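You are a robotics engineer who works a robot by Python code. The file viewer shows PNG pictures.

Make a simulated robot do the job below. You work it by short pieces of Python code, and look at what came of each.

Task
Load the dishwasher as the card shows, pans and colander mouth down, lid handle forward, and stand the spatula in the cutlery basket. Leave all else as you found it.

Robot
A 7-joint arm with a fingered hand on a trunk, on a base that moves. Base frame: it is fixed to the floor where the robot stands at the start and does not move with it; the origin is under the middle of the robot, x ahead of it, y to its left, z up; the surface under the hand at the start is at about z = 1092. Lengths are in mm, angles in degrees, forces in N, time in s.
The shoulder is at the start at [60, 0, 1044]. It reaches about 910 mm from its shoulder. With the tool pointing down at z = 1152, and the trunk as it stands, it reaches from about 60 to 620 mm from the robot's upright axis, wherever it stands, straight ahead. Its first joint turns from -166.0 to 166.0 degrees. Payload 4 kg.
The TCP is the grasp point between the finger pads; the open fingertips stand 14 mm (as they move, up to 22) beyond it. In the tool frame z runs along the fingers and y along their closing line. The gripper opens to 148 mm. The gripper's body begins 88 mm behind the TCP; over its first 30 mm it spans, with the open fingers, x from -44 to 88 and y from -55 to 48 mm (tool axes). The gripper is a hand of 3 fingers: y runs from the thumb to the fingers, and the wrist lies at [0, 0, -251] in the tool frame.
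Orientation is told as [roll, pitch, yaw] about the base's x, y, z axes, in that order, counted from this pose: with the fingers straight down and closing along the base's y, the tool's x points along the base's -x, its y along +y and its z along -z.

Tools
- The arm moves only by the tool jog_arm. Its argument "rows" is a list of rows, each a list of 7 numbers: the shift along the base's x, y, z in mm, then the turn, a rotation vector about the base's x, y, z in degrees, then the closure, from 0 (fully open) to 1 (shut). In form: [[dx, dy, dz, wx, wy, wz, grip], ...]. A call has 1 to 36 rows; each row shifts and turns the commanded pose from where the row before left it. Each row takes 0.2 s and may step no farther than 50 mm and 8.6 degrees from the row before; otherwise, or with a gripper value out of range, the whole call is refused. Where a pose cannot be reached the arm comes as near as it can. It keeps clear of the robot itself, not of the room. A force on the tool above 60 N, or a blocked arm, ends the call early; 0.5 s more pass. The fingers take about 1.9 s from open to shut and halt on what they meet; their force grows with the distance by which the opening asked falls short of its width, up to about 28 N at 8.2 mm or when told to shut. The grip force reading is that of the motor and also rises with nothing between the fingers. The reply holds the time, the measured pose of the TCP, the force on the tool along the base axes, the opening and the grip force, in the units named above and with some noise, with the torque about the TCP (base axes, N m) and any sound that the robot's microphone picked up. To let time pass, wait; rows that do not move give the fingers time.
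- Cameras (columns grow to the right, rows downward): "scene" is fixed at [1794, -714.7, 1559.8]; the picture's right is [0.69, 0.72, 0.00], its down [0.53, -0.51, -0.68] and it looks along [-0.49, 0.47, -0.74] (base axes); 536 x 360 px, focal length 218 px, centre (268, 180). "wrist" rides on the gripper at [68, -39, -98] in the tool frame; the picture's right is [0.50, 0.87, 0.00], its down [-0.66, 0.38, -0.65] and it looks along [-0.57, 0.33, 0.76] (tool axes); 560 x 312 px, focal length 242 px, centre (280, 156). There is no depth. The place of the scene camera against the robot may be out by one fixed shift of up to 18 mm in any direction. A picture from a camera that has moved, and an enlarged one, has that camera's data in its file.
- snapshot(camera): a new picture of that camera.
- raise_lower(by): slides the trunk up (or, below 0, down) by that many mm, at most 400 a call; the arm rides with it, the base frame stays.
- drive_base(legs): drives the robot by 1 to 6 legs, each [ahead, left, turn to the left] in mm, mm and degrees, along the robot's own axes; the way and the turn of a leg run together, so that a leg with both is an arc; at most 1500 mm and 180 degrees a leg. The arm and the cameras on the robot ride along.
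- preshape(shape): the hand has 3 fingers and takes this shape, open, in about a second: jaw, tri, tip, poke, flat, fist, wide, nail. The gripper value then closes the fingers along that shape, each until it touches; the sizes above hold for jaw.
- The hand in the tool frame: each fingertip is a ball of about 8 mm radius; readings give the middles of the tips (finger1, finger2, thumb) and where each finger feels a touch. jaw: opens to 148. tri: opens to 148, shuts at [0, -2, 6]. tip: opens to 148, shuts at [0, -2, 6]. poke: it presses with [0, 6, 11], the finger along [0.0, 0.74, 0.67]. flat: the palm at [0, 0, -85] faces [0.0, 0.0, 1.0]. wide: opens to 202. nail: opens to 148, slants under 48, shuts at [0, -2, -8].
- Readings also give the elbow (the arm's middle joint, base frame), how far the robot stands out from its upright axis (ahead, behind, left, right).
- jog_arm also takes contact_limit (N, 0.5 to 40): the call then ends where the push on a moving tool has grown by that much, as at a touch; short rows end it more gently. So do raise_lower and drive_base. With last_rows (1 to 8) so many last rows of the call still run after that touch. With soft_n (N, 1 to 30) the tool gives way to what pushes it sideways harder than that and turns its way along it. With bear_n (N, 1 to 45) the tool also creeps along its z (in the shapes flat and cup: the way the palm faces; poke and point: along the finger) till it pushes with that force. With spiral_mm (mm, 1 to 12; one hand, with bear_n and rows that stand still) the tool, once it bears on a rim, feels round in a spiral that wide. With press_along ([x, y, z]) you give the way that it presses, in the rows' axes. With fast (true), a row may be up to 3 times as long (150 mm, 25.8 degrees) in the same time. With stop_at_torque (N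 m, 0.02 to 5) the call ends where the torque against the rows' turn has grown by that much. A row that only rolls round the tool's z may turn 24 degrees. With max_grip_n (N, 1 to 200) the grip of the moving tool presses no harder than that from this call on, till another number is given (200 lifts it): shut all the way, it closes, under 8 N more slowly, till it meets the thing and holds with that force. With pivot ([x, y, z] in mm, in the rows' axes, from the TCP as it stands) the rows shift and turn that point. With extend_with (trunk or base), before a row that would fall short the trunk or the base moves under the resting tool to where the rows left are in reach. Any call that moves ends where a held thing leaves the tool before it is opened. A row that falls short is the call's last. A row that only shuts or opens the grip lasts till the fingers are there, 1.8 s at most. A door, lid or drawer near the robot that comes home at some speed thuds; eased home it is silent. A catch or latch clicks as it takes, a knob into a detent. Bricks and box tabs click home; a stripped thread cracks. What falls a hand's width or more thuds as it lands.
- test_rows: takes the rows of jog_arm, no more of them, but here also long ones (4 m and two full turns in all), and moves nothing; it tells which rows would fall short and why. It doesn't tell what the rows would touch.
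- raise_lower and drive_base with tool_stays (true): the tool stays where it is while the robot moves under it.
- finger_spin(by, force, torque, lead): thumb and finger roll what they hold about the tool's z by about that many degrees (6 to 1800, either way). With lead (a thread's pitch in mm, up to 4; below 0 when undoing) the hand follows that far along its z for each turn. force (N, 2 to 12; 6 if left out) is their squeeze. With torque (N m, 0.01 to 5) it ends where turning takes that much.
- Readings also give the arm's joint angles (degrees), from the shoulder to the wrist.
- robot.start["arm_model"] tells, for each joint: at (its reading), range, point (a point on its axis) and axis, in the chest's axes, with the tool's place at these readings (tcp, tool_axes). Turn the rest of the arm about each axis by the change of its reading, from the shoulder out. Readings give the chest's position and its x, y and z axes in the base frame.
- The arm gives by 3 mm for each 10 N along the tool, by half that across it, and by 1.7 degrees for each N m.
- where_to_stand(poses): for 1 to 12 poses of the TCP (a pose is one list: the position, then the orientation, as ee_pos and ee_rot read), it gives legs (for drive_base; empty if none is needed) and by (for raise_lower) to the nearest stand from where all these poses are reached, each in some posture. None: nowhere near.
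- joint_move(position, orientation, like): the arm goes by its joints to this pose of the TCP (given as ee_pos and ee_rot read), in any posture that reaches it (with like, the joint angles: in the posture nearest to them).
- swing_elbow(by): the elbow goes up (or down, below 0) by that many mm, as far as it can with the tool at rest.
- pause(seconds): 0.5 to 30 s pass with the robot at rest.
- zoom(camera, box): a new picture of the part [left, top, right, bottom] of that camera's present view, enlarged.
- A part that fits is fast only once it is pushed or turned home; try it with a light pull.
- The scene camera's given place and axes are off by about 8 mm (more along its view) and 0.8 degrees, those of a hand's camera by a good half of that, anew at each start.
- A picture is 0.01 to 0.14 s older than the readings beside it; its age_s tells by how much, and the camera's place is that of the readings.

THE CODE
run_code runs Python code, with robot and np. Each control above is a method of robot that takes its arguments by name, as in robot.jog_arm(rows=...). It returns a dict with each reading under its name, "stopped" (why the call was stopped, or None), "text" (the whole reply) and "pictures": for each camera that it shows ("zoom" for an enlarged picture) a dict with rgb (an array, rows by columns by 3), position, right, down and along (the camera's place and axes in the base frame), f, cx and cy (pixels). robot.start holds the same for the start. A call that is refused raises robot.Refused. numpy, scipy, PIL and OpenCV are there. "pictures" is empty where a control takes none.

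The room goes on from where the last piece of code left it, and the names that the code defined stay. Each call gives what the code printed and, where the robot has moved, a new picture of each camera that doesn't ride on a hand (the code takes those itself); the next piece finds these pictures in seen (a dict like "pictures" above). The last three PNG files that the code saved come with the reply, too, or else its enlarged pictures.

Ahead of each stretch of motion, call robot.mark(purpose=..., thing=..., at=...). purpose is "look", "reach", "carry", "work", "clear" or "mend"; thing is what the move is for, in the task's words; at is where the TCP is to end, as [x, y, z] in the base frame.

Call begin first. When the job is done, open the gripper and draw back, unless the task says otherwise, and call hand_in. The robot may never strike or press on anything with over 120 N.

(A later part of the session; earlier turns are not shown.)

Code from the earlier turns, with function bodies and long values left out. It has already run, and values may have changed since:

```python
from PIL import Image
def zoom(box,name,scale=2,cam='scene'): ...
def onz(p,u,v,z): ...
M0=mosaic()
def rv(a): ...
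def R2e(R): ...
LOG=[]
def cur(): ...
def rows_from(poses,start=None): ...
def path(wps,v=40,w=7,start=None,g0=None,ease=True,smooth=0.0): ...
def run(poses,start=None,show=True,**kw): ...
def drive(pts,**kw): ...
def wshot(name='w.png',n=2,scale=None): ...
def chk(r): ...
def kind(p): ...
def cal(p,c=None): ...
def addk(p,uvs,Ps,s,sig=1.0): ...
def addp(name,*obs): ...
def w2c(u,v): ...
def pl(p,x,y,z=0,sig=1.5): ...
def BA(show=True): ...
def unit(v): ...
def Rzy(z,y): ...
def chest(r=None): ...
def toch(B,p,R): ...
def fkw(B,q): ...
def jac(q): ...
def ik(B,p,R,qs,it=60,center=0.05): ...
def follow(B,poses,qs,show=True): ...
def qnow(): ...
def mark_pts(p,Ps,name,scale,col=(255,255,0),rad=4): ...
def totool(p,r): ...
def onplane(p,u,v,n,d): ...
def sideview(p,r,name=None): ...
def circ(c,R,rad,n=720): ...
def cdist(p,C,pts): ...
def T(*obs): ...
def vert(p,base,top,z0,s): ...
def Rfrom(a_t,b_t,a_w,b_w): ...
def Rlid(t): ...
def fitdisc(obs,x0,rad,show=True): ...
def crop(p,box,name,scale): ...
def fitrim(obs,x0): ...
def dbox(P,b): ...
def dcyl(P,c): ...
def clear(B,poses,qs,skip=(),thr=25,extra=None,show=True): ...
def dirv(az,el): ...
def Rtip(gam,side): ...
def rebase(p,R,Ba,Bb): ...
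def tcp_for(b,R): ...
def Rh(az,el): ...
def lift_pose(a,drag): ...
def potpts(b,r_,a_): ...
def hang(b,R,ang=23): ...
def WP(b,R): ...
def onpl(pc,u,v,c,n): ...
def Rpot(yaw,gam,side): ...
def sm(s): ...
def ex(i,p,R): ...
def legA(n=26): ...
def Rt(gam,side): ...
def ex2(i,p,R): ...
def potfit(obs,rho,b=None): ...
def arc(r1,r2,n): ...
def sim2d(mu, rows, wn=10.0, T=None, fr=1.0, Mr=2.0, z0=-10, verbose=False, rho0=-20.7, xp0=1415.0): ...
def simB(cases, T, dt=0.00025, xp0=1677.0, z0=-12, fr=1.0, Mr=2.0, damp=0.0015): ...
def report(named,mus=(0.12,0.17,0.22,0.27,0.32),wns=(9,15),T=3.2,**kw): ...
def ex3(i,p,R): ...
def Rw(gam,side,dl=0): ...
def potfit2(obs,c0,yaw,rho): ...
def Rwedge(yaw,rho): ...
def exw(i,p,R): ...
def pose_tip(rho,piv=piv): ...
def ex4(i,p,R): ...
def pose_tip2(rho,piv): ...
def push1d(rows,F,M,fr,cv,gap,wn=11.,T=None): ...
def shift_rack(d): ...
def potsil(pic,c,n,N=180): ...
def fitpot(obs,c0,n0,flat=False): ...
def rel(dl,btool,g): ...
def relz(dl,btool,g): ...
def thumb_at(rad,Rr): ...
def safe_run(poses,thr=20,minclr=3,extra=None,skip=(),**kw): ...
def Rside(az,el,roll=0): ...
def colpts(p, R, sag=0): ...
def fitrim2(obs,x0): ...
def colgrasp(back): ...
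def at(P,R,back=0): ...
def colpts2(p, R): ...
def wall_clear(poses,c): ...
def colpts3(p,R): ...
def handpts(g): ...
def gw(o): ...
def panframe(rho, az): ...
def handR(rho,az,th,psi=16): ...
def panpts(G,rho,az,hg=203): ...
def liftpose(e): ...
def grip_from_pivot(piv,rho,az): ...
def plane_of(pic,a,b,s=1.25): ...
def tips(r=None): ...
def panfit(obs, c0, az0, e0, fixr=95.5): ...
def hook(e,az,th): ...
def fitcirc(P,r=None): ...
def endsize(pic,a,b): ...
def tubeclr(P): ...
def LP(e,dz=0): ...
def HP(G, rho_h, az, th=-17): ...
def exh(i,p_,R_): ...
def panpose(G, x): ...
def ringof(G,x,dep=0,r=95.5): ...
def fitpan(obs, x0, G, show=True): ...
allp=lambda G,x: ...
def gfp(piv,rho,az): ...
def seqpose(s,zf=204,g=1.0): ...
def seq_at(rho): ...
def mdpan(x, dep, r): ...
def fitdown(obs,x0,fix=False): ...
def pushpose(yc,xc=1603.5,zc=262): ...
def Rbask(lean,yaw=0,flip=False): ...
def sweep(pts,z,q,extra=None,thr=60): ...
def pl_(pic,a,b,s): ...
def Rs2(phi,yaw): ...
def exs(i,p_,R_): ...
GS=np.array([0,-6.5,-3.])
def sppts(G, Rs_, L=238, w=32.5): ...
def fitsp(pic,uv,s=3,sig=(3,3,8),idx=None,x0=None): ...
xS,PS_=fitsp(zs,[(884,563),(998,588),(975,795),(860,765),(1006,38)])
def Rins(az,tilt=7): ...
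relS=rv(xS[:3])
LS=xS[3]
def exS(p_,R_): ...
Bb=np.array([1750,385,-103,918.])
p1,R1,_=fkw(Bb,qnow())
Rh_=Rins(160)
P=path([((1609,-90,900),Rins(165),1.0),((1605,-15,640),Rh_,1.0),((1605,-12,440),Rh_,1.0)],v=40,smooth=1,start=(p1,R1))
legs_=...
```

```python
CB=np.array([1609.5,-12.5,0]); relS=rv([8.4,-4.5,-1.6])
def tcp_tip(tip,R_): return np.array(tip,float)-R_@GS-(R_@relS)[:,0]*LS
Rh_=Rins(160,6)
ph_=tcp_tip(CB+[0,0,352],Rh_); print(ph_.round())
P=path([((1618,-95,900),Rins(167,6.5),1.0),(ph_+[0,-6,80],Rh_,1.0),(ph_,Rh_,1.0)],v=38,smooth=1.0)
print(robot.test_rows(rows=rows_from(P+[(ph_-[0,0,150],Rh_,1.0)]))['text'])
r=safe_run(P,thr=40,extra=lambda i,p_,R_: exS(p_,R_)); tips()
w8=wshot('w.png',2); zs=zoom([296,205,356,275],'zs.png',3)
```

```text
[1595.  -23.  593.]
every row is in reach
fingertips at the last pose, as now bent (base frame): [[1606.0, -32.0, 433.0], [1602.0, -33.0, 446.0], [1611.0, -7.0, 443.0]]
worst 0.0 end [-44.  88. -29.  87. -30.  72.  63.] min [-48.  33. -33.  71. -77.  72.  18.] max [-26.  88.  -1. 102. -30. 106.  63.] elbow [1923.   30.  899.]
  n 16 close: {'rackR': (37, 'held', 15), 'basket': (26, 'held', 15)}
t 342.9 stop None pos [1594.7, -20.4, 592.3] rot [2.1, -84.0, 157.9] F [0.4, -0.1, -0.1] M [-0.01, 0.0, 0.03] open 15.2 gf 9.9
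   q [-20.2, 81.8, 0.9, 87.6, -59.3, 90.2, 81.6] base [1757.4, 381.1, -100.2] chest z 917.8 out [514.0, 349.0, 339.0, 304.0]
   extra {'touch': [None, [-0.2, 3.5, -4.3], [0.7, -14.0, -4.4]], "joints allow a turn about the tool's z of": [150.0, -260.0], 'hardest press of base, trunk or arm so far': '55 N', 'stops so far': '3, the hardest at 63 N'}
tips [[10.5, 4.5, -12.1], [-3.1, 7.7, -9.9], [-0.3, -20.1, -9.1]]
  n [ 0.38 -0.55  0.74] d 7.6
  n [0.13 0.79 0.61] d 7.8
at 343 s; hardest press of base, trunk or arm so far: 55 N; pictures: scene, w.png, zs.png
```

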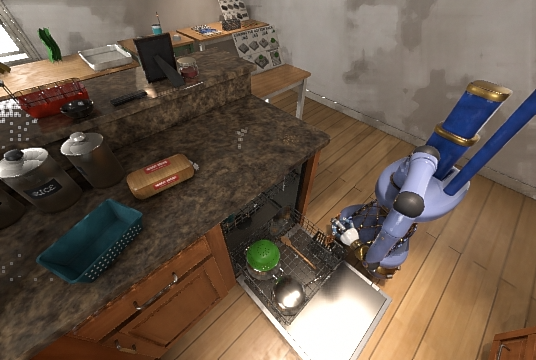

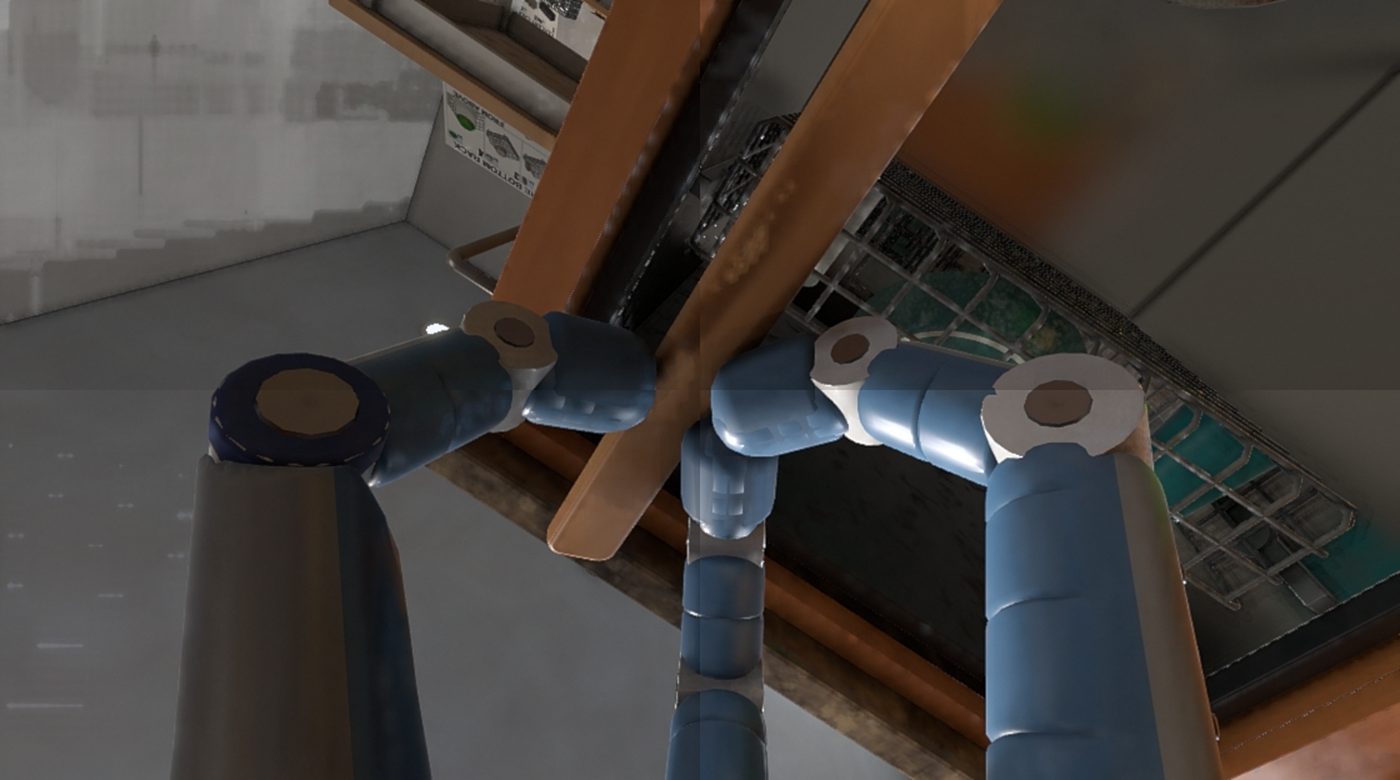

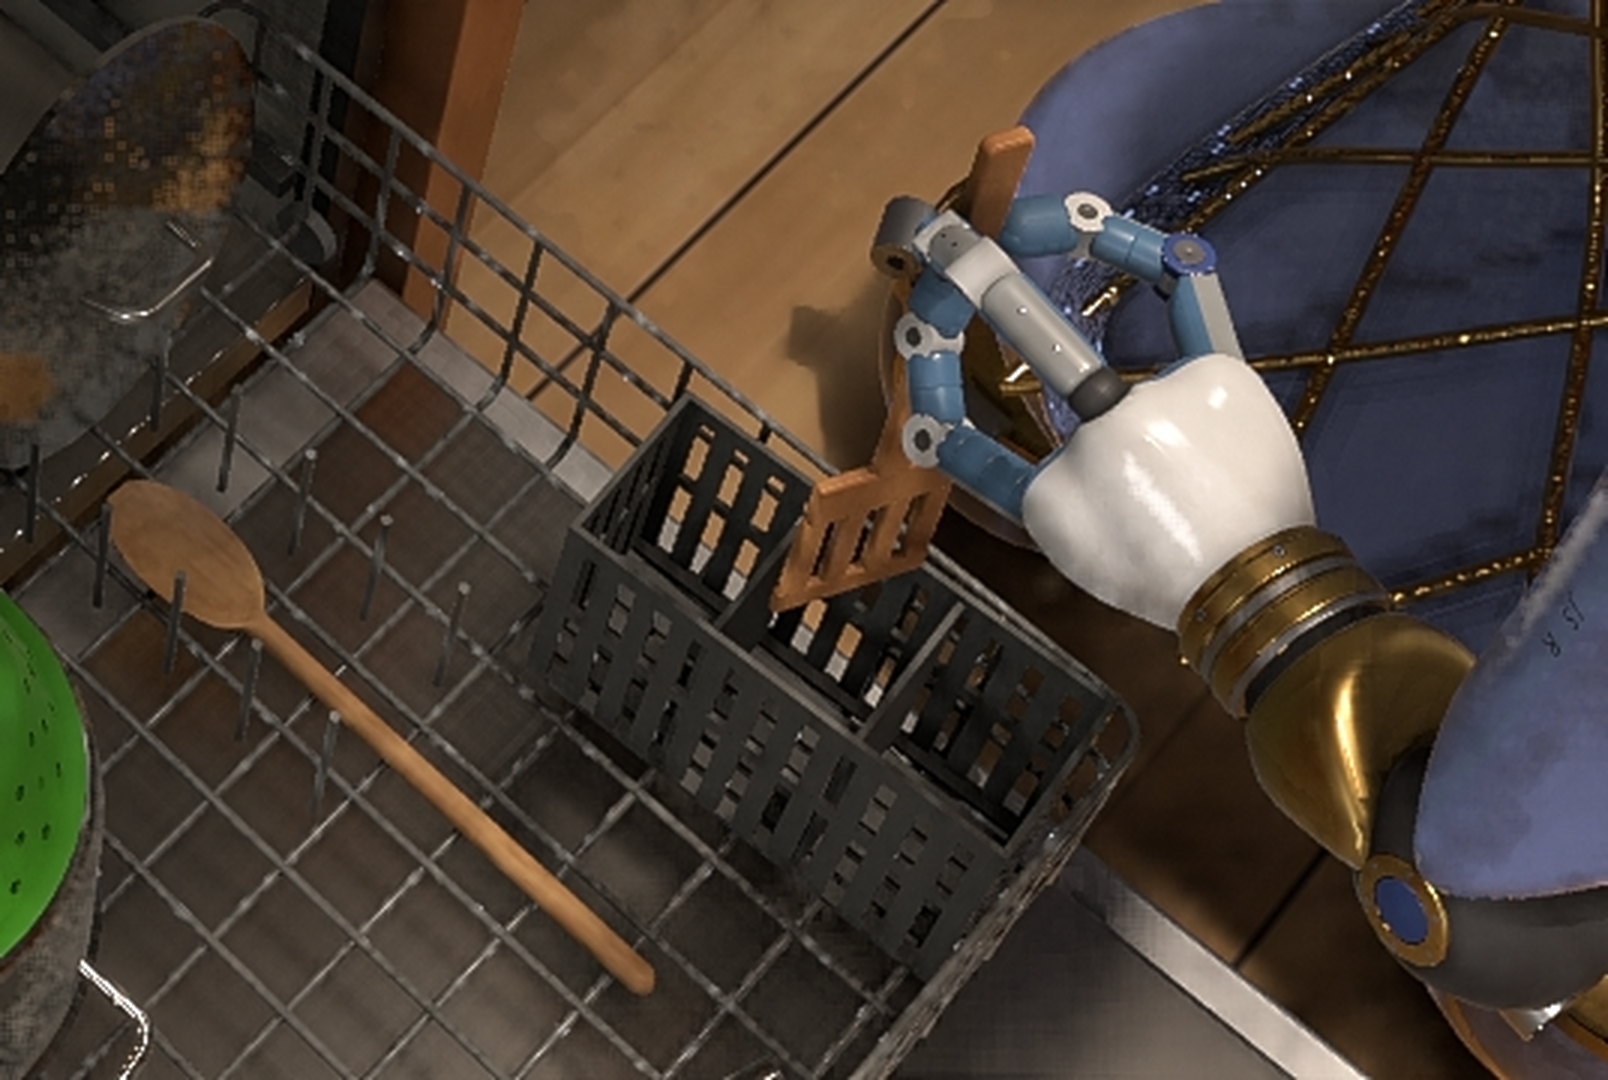

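```python
xS2,PS_=fitsp(zs,[(818,485),(922,563),(773,608),(1006,134)],idx=[0,2,3,4],x0=np.array([8.4,-4.5,-1.6,241.5])); print(PS_.round(1))
cs=cal(zs)
comp=[(718,628),(815,490),(962,603),(858,740)]
for z_ in (318,323): 
    C_=np.array([onz(cs,u/3,v/3,z_)[:2] for u,v in [(718,628),(962,603),(858,740),(576,527),(686,395),(1108,697),(1003,853)]]); print(z_,C_.round(1).tolist(),'centre',((C_[0]+C_[1])/2).round(1))
print('tip centre',PS_[2:4].mean(0).round(1))
for z_ in (345,352): print(z_,[onz(cs,u/3,v/3,z_).round(1)[:2] for u,v in [(922,563),(773,608)]])
```

```text
rel rot,L [  7.3  -4.   -1.4 244.2] dG [-2.3  0.1 -1.8] rms 0.89
[[1589.2  -42.4  435.8]
 [1618.8   15.4  437.7]
 [1622.7   16.4  347.8]
 [1593.1  -41.4  345.9]
 [1595.   -15.8  646.5]]
318 [[1578.5, -49.4], [1639.1, 29.9], [1644.0, -47.5], [1512.4, -55.8], [1506.3, 24.9], [1701.1, 38.0], [1708.0, -44.6]] centre [1608.8   -9.8]
323 [[1579.4, -52.1], [1639.7, 26.9], [1644.6, -50.1], [1513.5, -58.5], [1507.4, 21.9], [1701.5, 35.0], [1708.4, -47.3]] centre [1609.6  -12.6]
tip centre [1607.9  -12.5  346.8]
345 [array([1621.9,   16.6]), array([1592.9,  -41.5])]
352 [array([1622.9,   12.4]), array([1594. ,  -45.4])]
at 343 s; hardest press of base, trunk or arm so far: 55 N; pictures: none, as the robot has not moved
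```

```python
p,R=cur(); un=dirv(152,0)
P=path([(p+[1,0,-45],R,1.0),(p+[1,0,-128]+un*5,R,1.0)],v=17,smooth=0.5)
r=chk(safe_run(P,thr=25))
p,R=cur()
r=run([(p-[0,0,4*i],R,1.0) for i in range(1,8)],contact_limit=1.8); tips()
w8=wshot('w.png',2); zs=zoom([296,205,356,275],'zs.png',3)
```

```text
worst 0.0 end [-34. 107. -19.  61. -36.  81.  69.] min [-34.  83. -19.  61. -55.  80.  69.] max [-24. 107.  -4.  86. -36.  87.  80.] elbow [1861.   29.  786.]
  n 9 close: {}
t 345.1 stop None pos [1592.2, -19.4, 463.1] rot [2.1, -84.0, 158.0] F [0.5, 0.2, -0.5] M [0.02, 0.01, 0.04] open 15.2 gf 9.9
   q [-20.4, 105.6, 0.2, 59.9, -59.2, 91.6, 77.8] base [1757.4, 381.1, -100.2] chest z 918.4 out [515.0, 349.0, 340.0, 304.0]
   extra {'touch': [None, [-0.5, 2.7, -4.3], [0.5, -14.0, -4.6]], "joints allow a turn about the tool's z of": [100.0, -250.0], 'hardest press of base, trunk or arm so far': '55 N', 'stops so far': '3, the hardest at 63 N'}
t 346.8 stop stopped in row 6: the force on the tool changed by as much as was asked; the commanded pose now lies on the row's line, as far along as the tool got pos [1591.4, -20.2, 447.0] rot [1.7, -83.9, 158.4] F [-0.3, -0.8, -0.7] M [0.0, -0.01, 0.03] open 15.2 gf 10.0
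   q [-20.7, 108.9, 0.1, 54.9, -58.9, 92.3, 76.4] base [1757.4, 381.1, -100.2] chest z 918.3 out [515.0, 349.0, 340.0, 304.0]
   extra {'touch': [None, [-0.6, 3.4, -2.6], [1.1, -14.1, -3.6]], "joints allow a turn about the tool's z of": [100.0, -250.0], 'hardest press of base, trunk or arm so far': '55 N', 'stops so far': '3, the hardest at 63 N', 'stopped in row 6': "the force on the tool changed by as much as was asked; the commanded pose now lies on the row's line, as far along as the tool got"}
tips [[10.5, 4.5, -12.1], [-3.4, 8.1, -9.1], [-0.3, -20.1, -9.1]]
  n [ 0.33 -0.55  0.77] d 8.5
  n [0.17 0.73 0.67] d 8.3
at 347 s; hardest press of base, trunk or arm so far: 55 N; pictures: scene, w.png, zs.png
```

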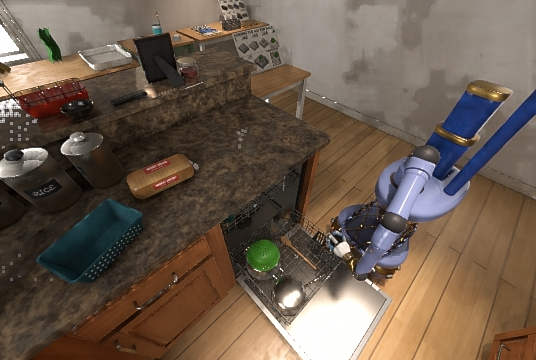

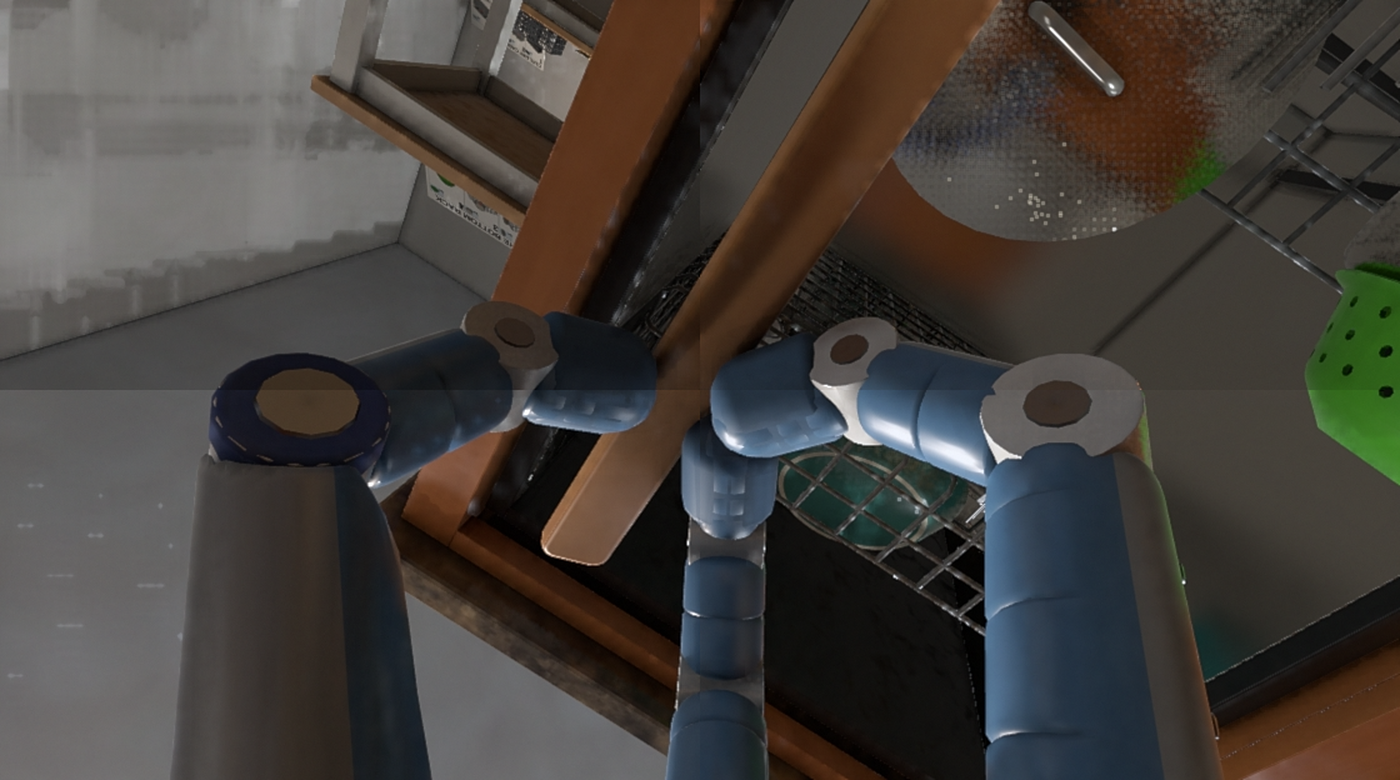

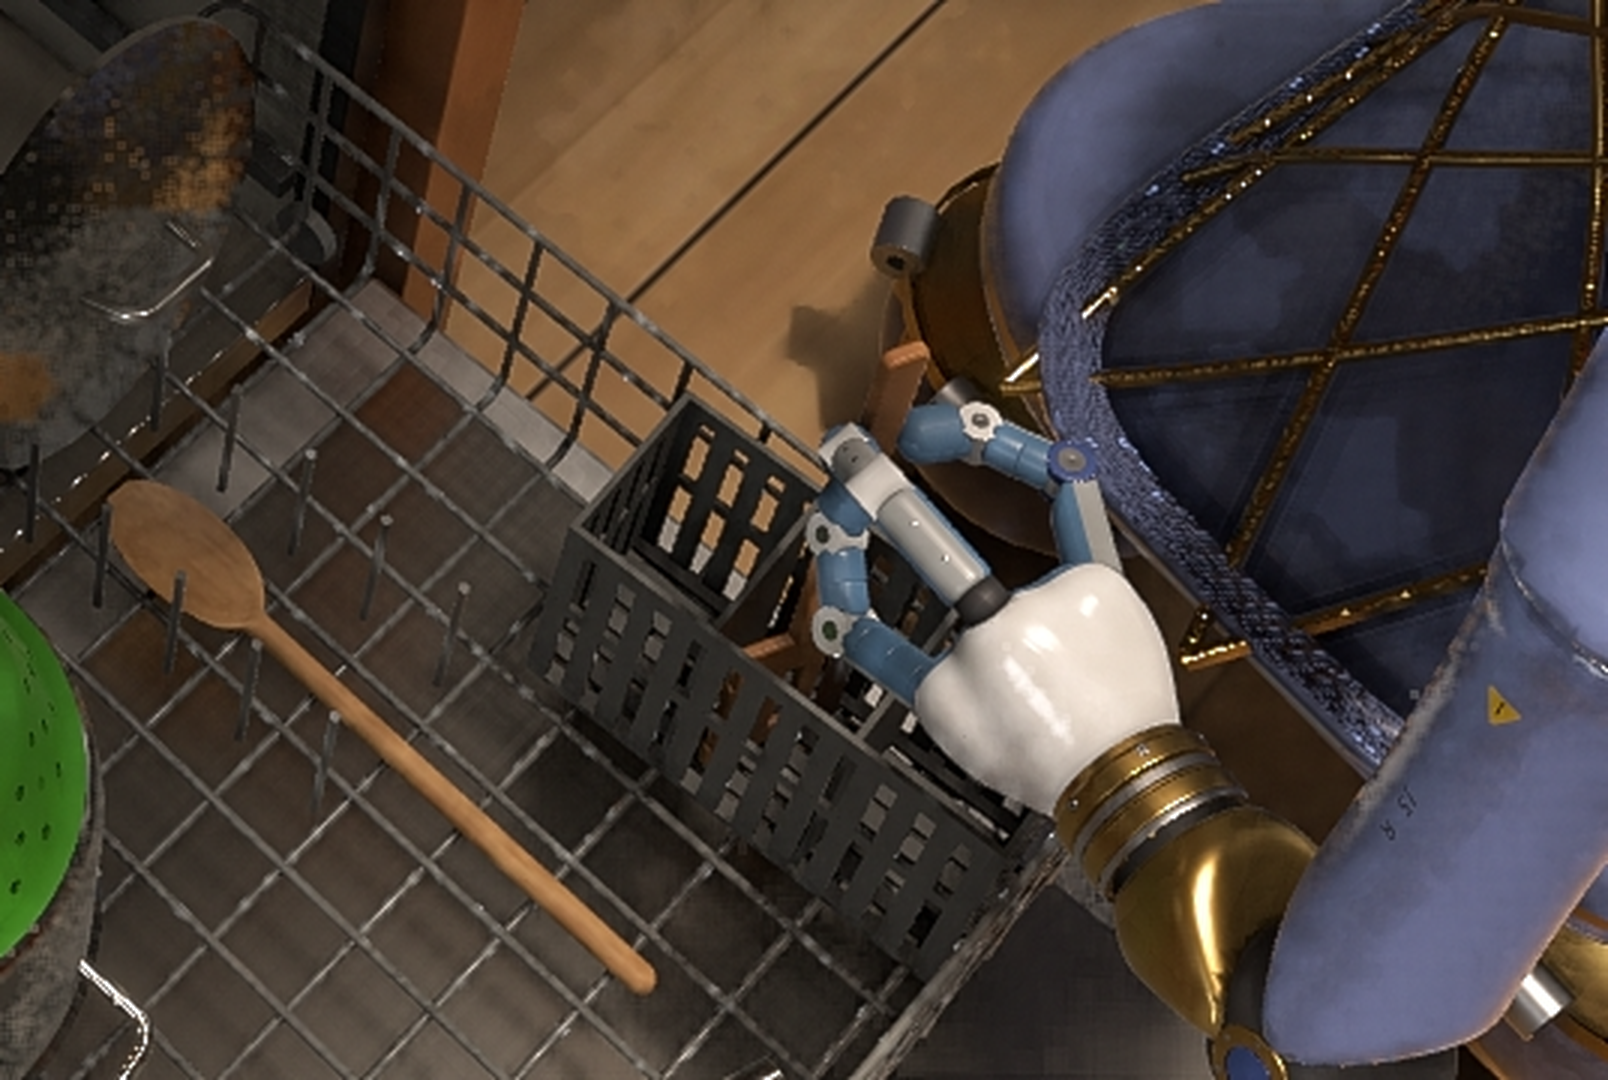

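```python
p,R=cur()
robot.mark(purpose='clear',thing='spatula',at=[1760,-110,620])
P=[(p+un*5+[0,0,-0.5],R,1.0),(p+un*10+[0,0,-1],R,1.0),(p+un*10+[0,0,-1],R,1-45/148),(p+un*10+[0,0,-1],R,1-45/148)]
r=run(P,max_grip_n=30); tips()
w8=wshot('w.png',2); zs=zoom([296,205,356,275],'zs.png',3)
```

```text
t 348.3 stop None pos [1583.9, -16.2, 446.7] rot [1.7, -83.9, 158.4] F [-0.3, -0.5, -0.1] M [0.0, 0.01, 0.01] open 46.9 gf 0.2
   q [-20.0, 108.6, -0.6, 56.4, -59.2, 91.1, 77.0] base [1757.4, 381.1, -100.2] chest z 918.4 out [513.0, 349.0, 340.0, 304.0]
   extra {'mean force': [0.17, -0.47, 0.17], "joints allow a turn about the tool's z of": [100.0, -250.0], 'hardest press of base, trunk or arm so far': '55 N', 'stops so far': '3, the hardest at 63 N'}
tips [[25.7, 14.5, -7.5], [-25.9, 15.1, -8.0], [-0.2, -31.0, -8.0]]
at 348 s; hardest press of base, trunk or arm so far: 55 N; pictures: scene, w.png, zs.png
```

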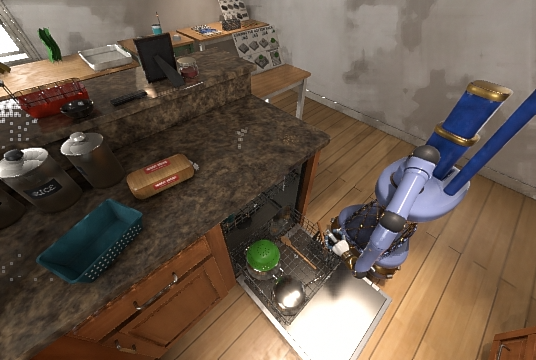

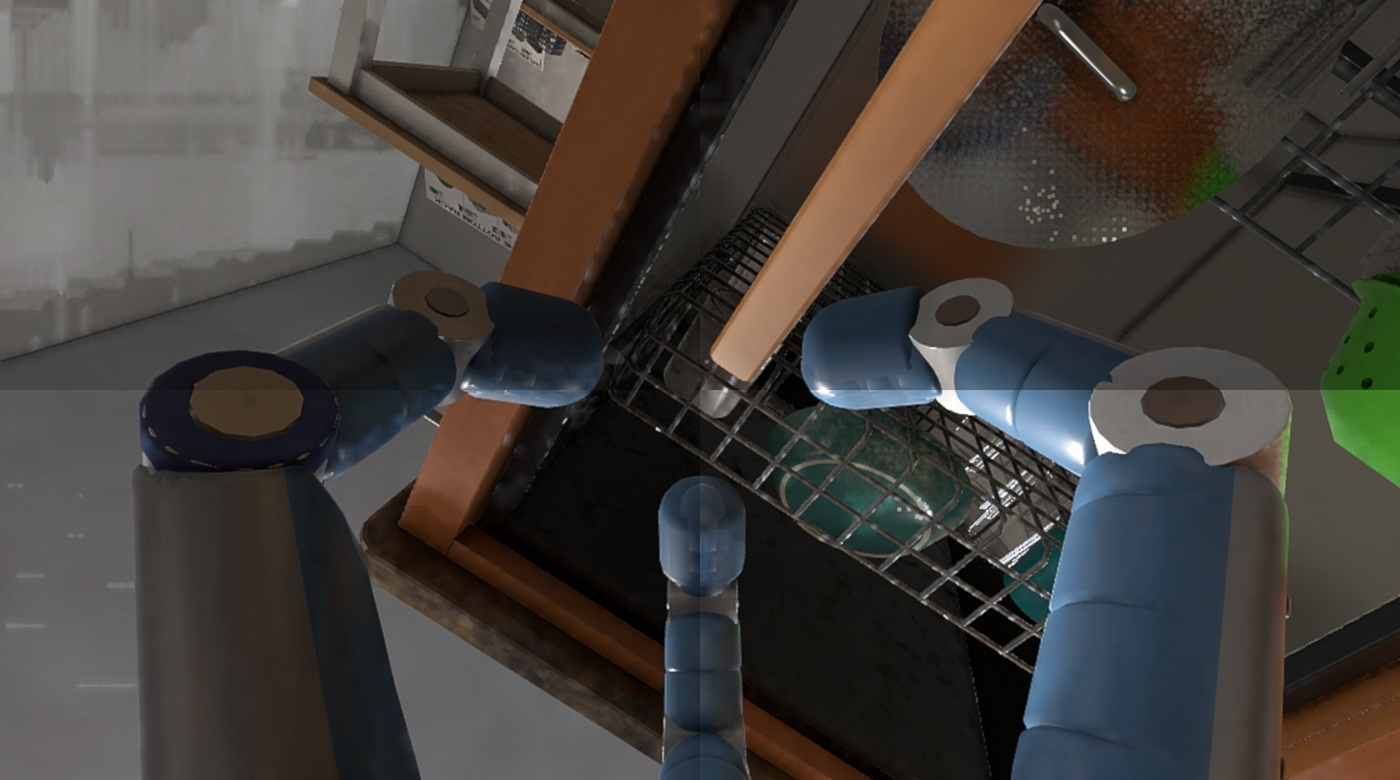

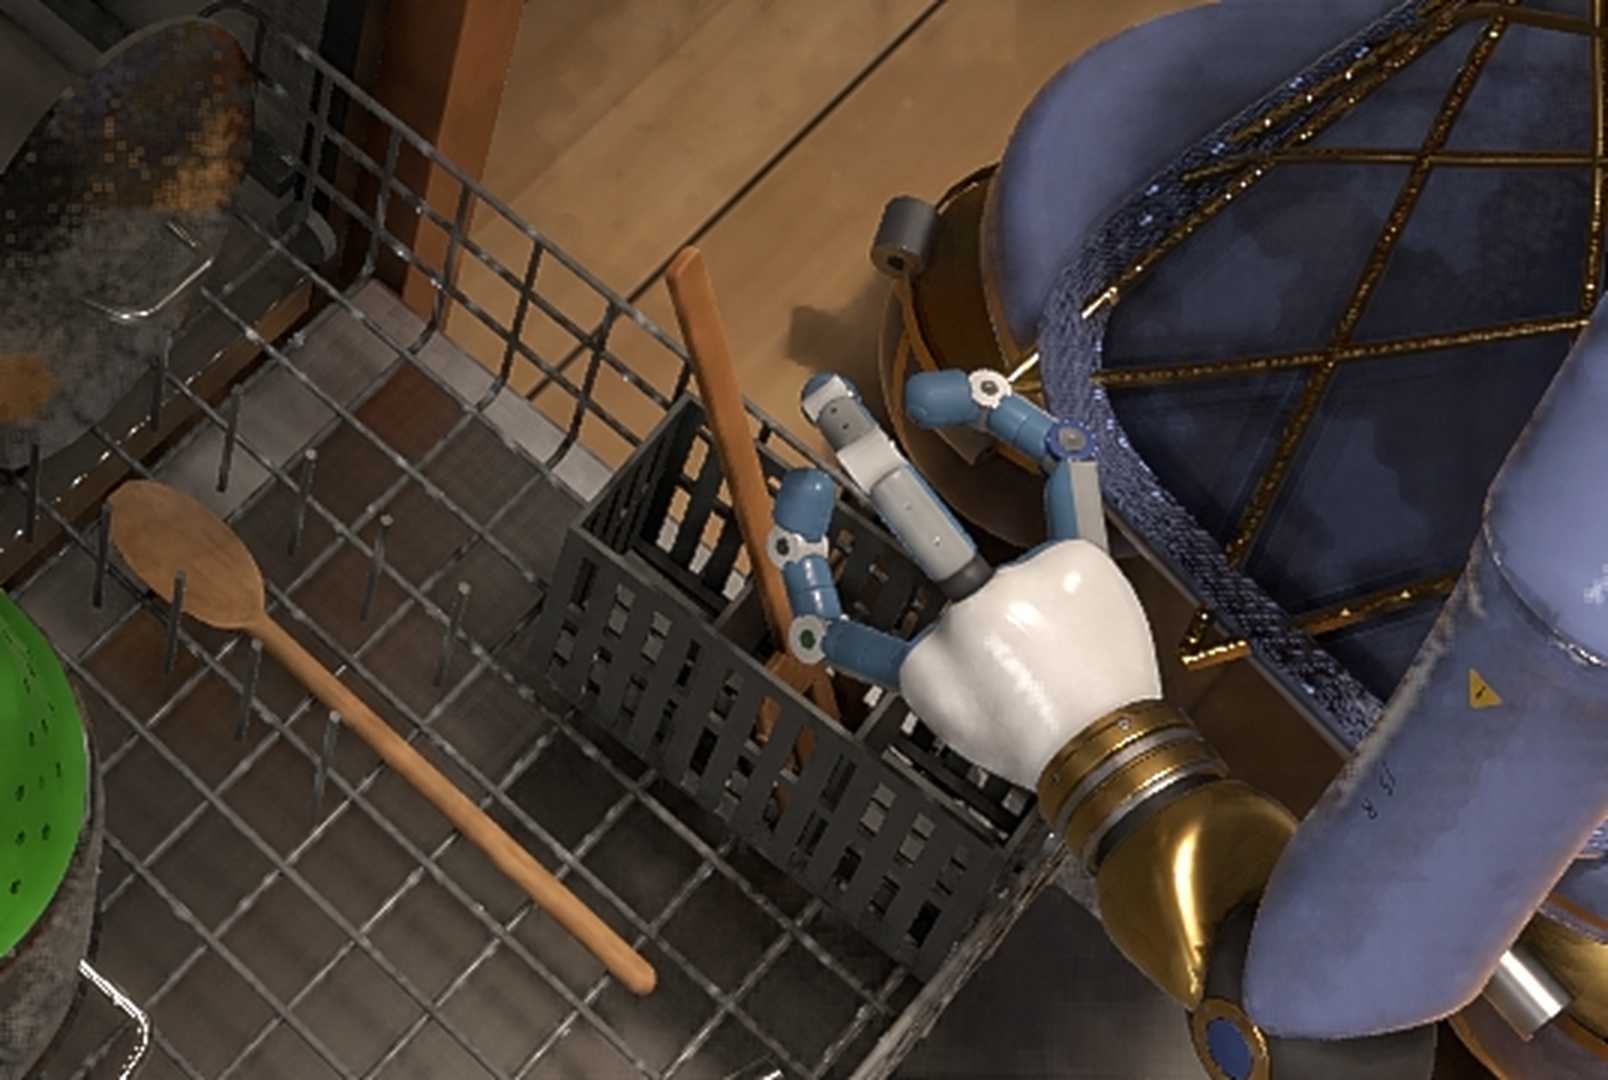

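```python
E_=T((zs,684,260,3),(w8,731,368,1.25)); print(E_)
n1,d1_=pl_(zs,(684,262),(778,610),3); n2,d2_=pl_(w8,(733,365),(988,2),1.25)
ax=unit(np.cross(n1,n2)); ax*=np.sign(ax[2]); print(ax.round(3),'lean',np.degrees(np.arccos(ax[2])).round(1),'tip',(E_[0]-ax*303).round())
print('lean from length',np.degrees(np.arccos((E_[0][2]-201)/303)).round(1))
```

```text
(array([1506.4,  -21.7,  473.6]), [0.2, 0.2])
[-0.431 -0.024  0.902] lean 25.6 tip [1637.  -14.  200.]
lean from length 25.9
at 348 s; hardest press of base, trunk or arm so far: 55 N; pictures: none, as the robot has not moved
```

```python
p,R=cur()
robot.mark(purpose='clear',thing='spatula',at=[1760,-80,740])
P=path([(p+[45,-14,35],R,1-70/148),((1710,-62,600),R,0.1),((1760,-80,740),R,0.0)],v=40,smooth=0.8)
r=safe_run(P,thr=30,max_grip_n=200)
zr=zoom([238,205,358,320],'rack.png',3); w9=wshot('w.png',2)
```

```text
worst 0.0 end [-54.  72. -27.  76. -28. 100.  52.] min [-54.  72. -27.  58. -54.  90.  52.] max [-24. 107.  -4.  76. -28. 100.  76.] elbow [1963.   69.  990.]
  n 10 close: {}
t 350.8 stop None pos [1759.1, -78.7, 739.1] rot [-1.3, -83.9, 161.3] F [-0.4, -0.4, -0.3] M [-0.04, 0.02, -0.04] open 120.6 gf 0.0
   q [-41.4, 68.5, -6.8, 76.5, -41.8, 106.6, 62.2] base [1757.4, 381.1, -100.2] chest z 918.1 out [550.0, 349.0, 376.0, 304.0]
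   extra {"joints allow a turn about the tool's z of": [170.0, -240.0], 'hardest press of base, trunk or arm so far': '55 N', 'stops so far': '3, the hardest at 63 N'}
at 351 s; hardest press of base, trunk or arm so far: 55 N; pictures: scene, rack.png, w.png
```

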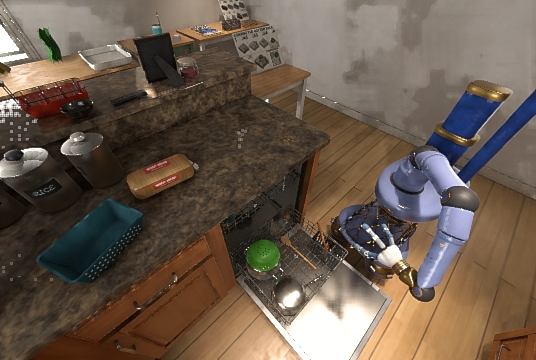

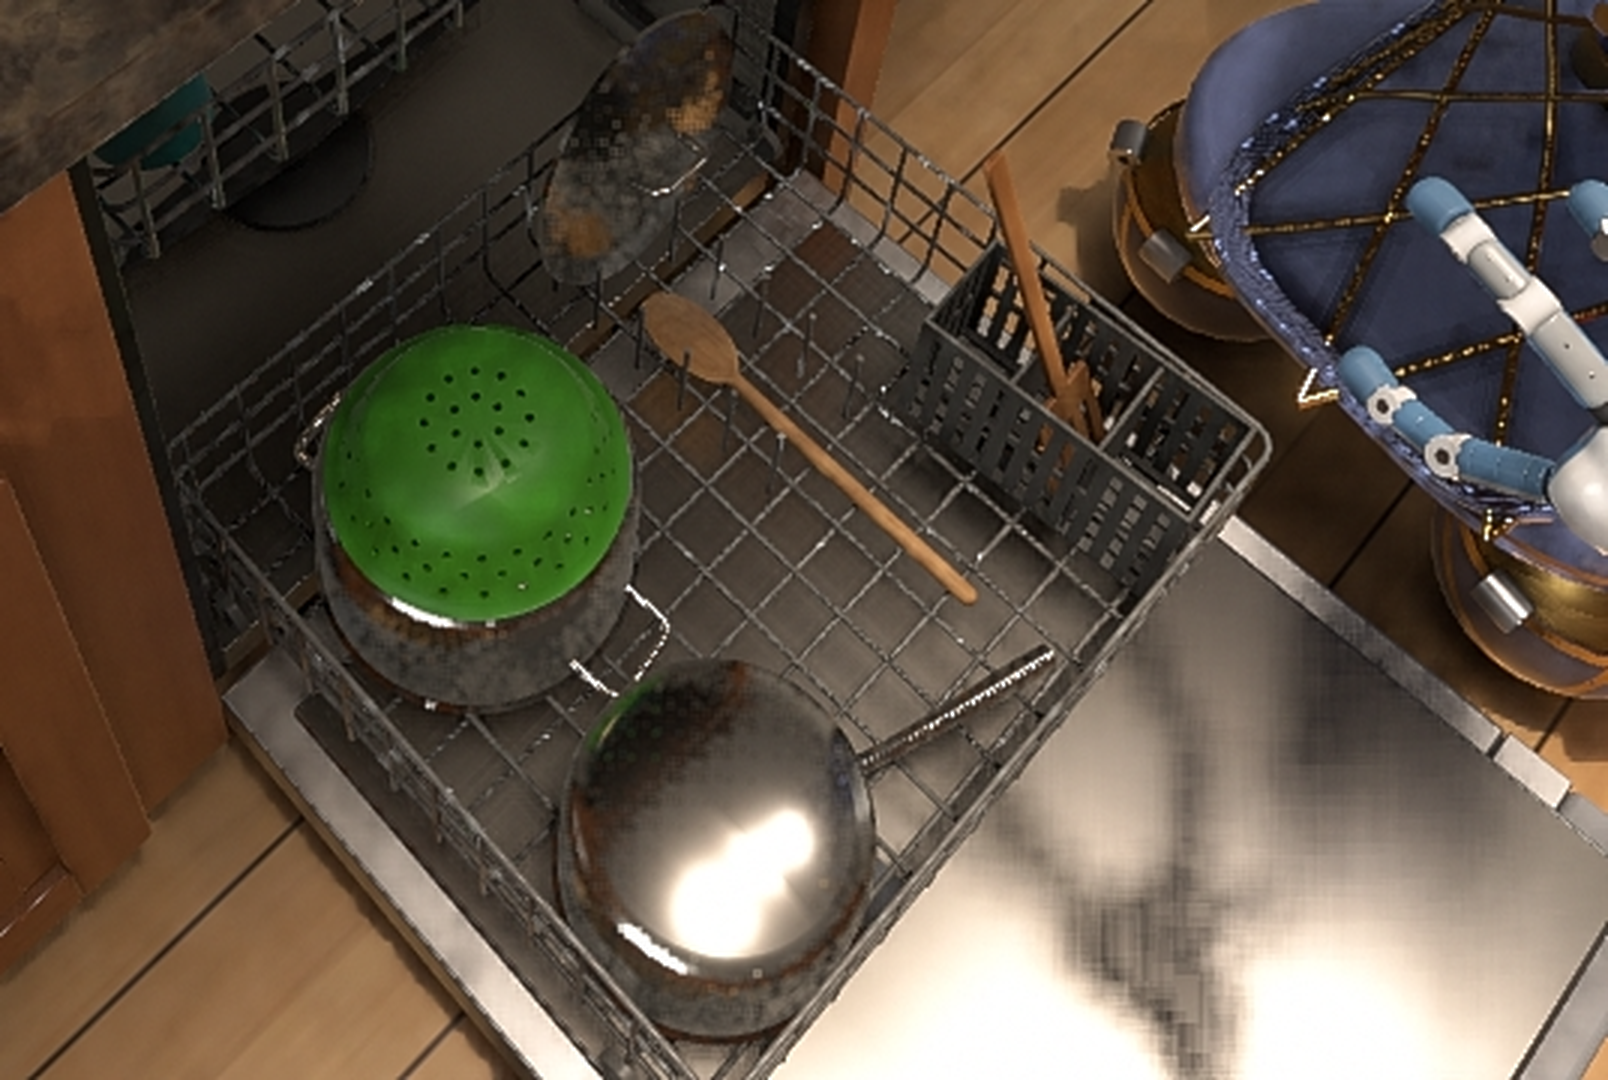

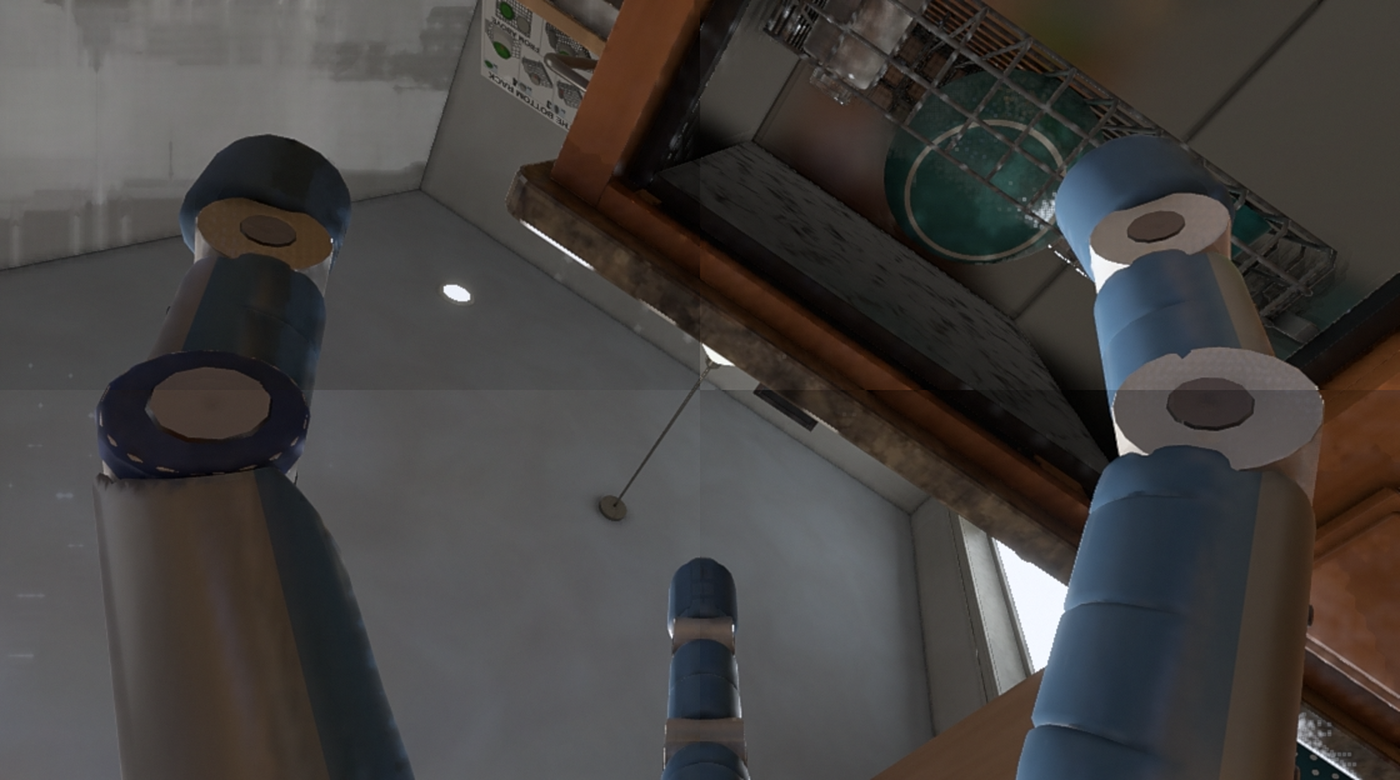

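```python
s0=robot.start['pictures']['scene']['rgb']; s1=robot.snapshot(camera='scene')['pictures']['scene']['rgb']
a=np.asarray(s0).astype(np.uint8); b=np.asarray(s1).astype(np.uint8)
both=np.vstack([a,b]); Image.fromarray(both).resize((536*2,720*2),Image.LANCZOS).save('a.png')
cr=lambda im: np.asarray(Image.fromarray(im[195:325,230:370]).resize((840,780),Image.LANCZOS))
Image.fromarray(np.hstack([cr(a),cr(b)])).save('b.png')
try:
    print(np.asarray(M0['rgb']).shape)
except Exception as e: print(e)
```

```text
(1440, 2144, 3)
at 351 s; hardest press of base, trunk or arm so far: 55 N; pictures: a.png, b.png
```

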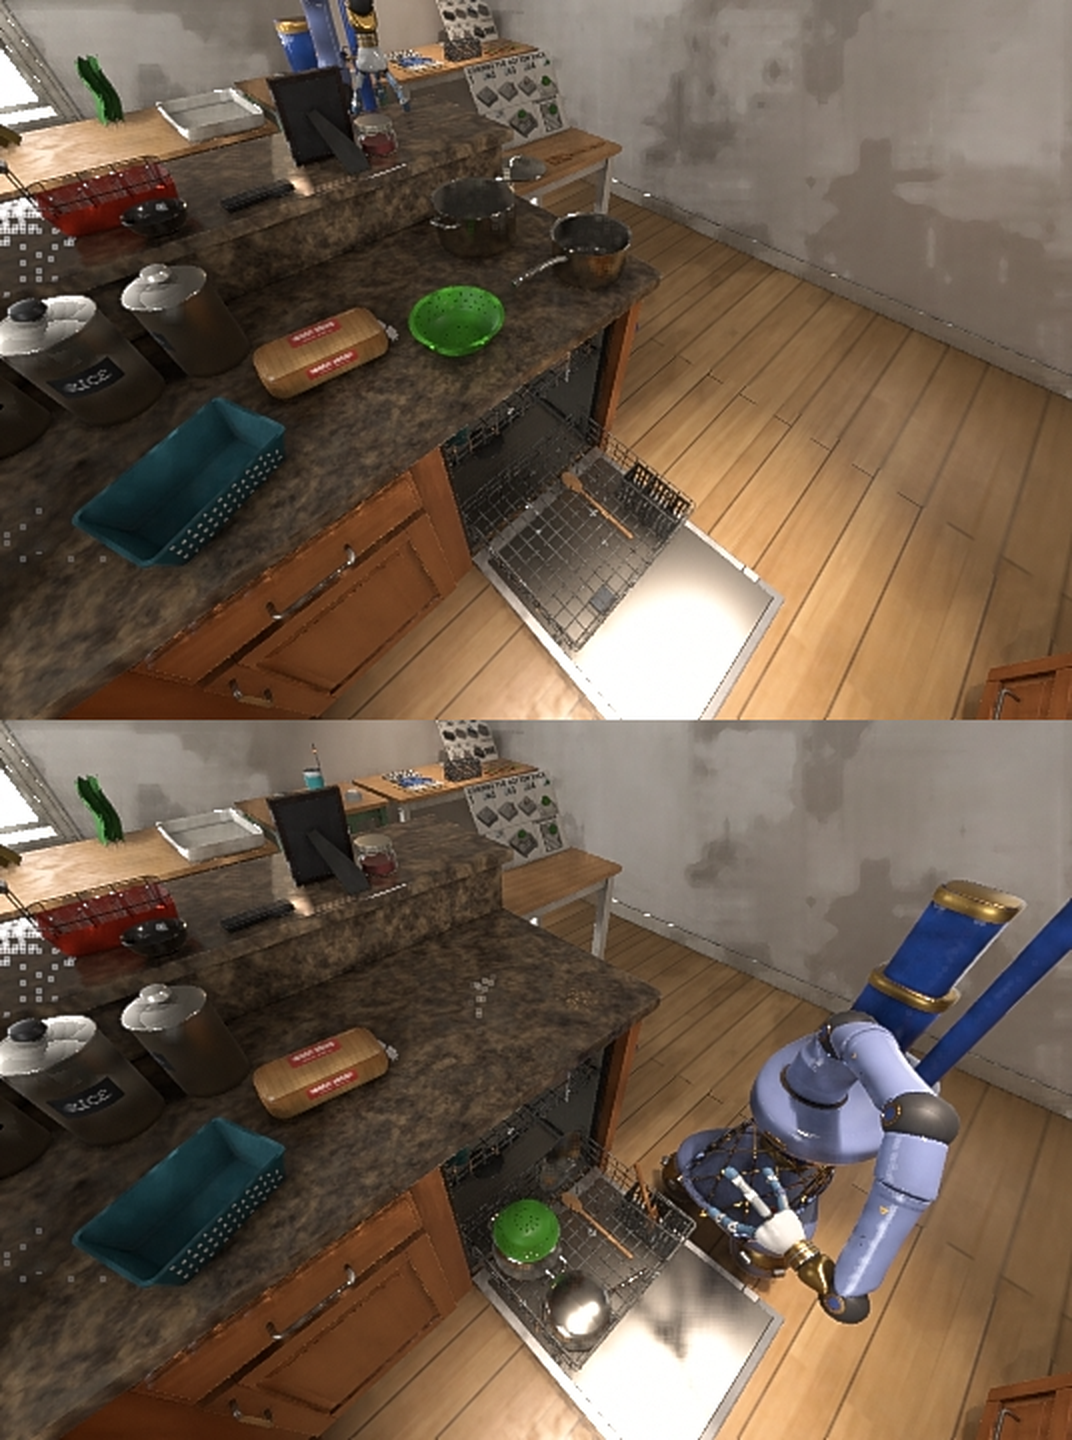

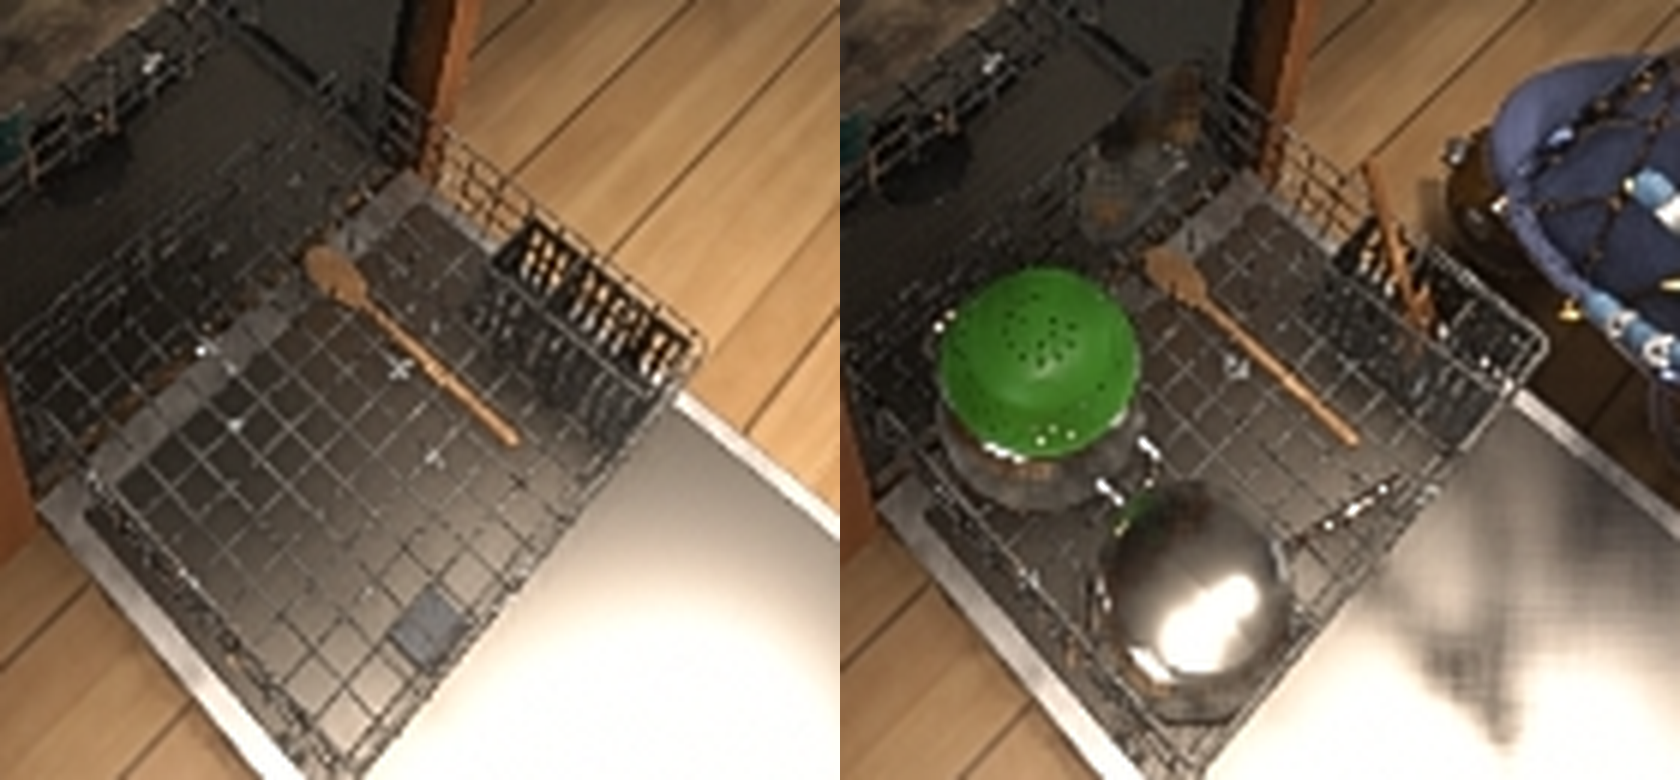

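```python
for r_ in LOG:
    if r_.get('stopped') and 'as much as was asked' not in r_['stopped']:
        print(r_['time_s'],r_['robot x, y, heading'],r_['stopped'][:220],'|',r_.get('hardest press of base, trunk or arm so far'),'|',r_.get('stops so far'))
print([ (r_['time_s'],k,v) for r_ in LOG for k,v in r_.items() if 'sound' in k or 'heard' in k])
```

```text
2.1 [-1.3, -0.7, -0.2] stopped in row 4: the arm was blocked (forearm on something outside); the commanded pose is now the measured one | 55 N | 1
31.0 [1320.4, 703.5, -150.6] stopped in leg 4: the robot was blocked (base on something outside, ahead, 0.26 m up); the commanded pose is now the measured one | 55 N | 2
121.8 [1576.6, 359.4, -94.7] stopped in leg 1: the held thing left the tool; the commanded pose is now the measured one | 55 N | 2
159.6 [1576.5, 359.4, -94.7] stopped in row 16: the force on the tool passed its limit at 63 N (the readings are from after the stop); the commanded pose is now the measured one | 55 N | 3, the hardest at 63 N
171.6 [1576.3, 359.4, -94.8] stopped in row 15: the held thing left the tool; the commanded pose is now the measured one | 55 N | 3, the hardest at 63 N
271.6 [1576.4, 359.4, -94.7] stopped in row 11: the held thing left the tool; the commanded pose is now the measured one | 55 N | 3, the hardest at 63 N
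299.4 [1576.3, 359.4, -94.8] stopped in row 7: the held thing left the tool; the commanded pose is now the measured one | 55 N | 3, the hardest at 63 N
[]
at 351 s; hardest press of base, trunk or arm so far: 55 N; pictures: none, as the robot has not moved
```

Request:
hand_in()

```text
Handed in.
```

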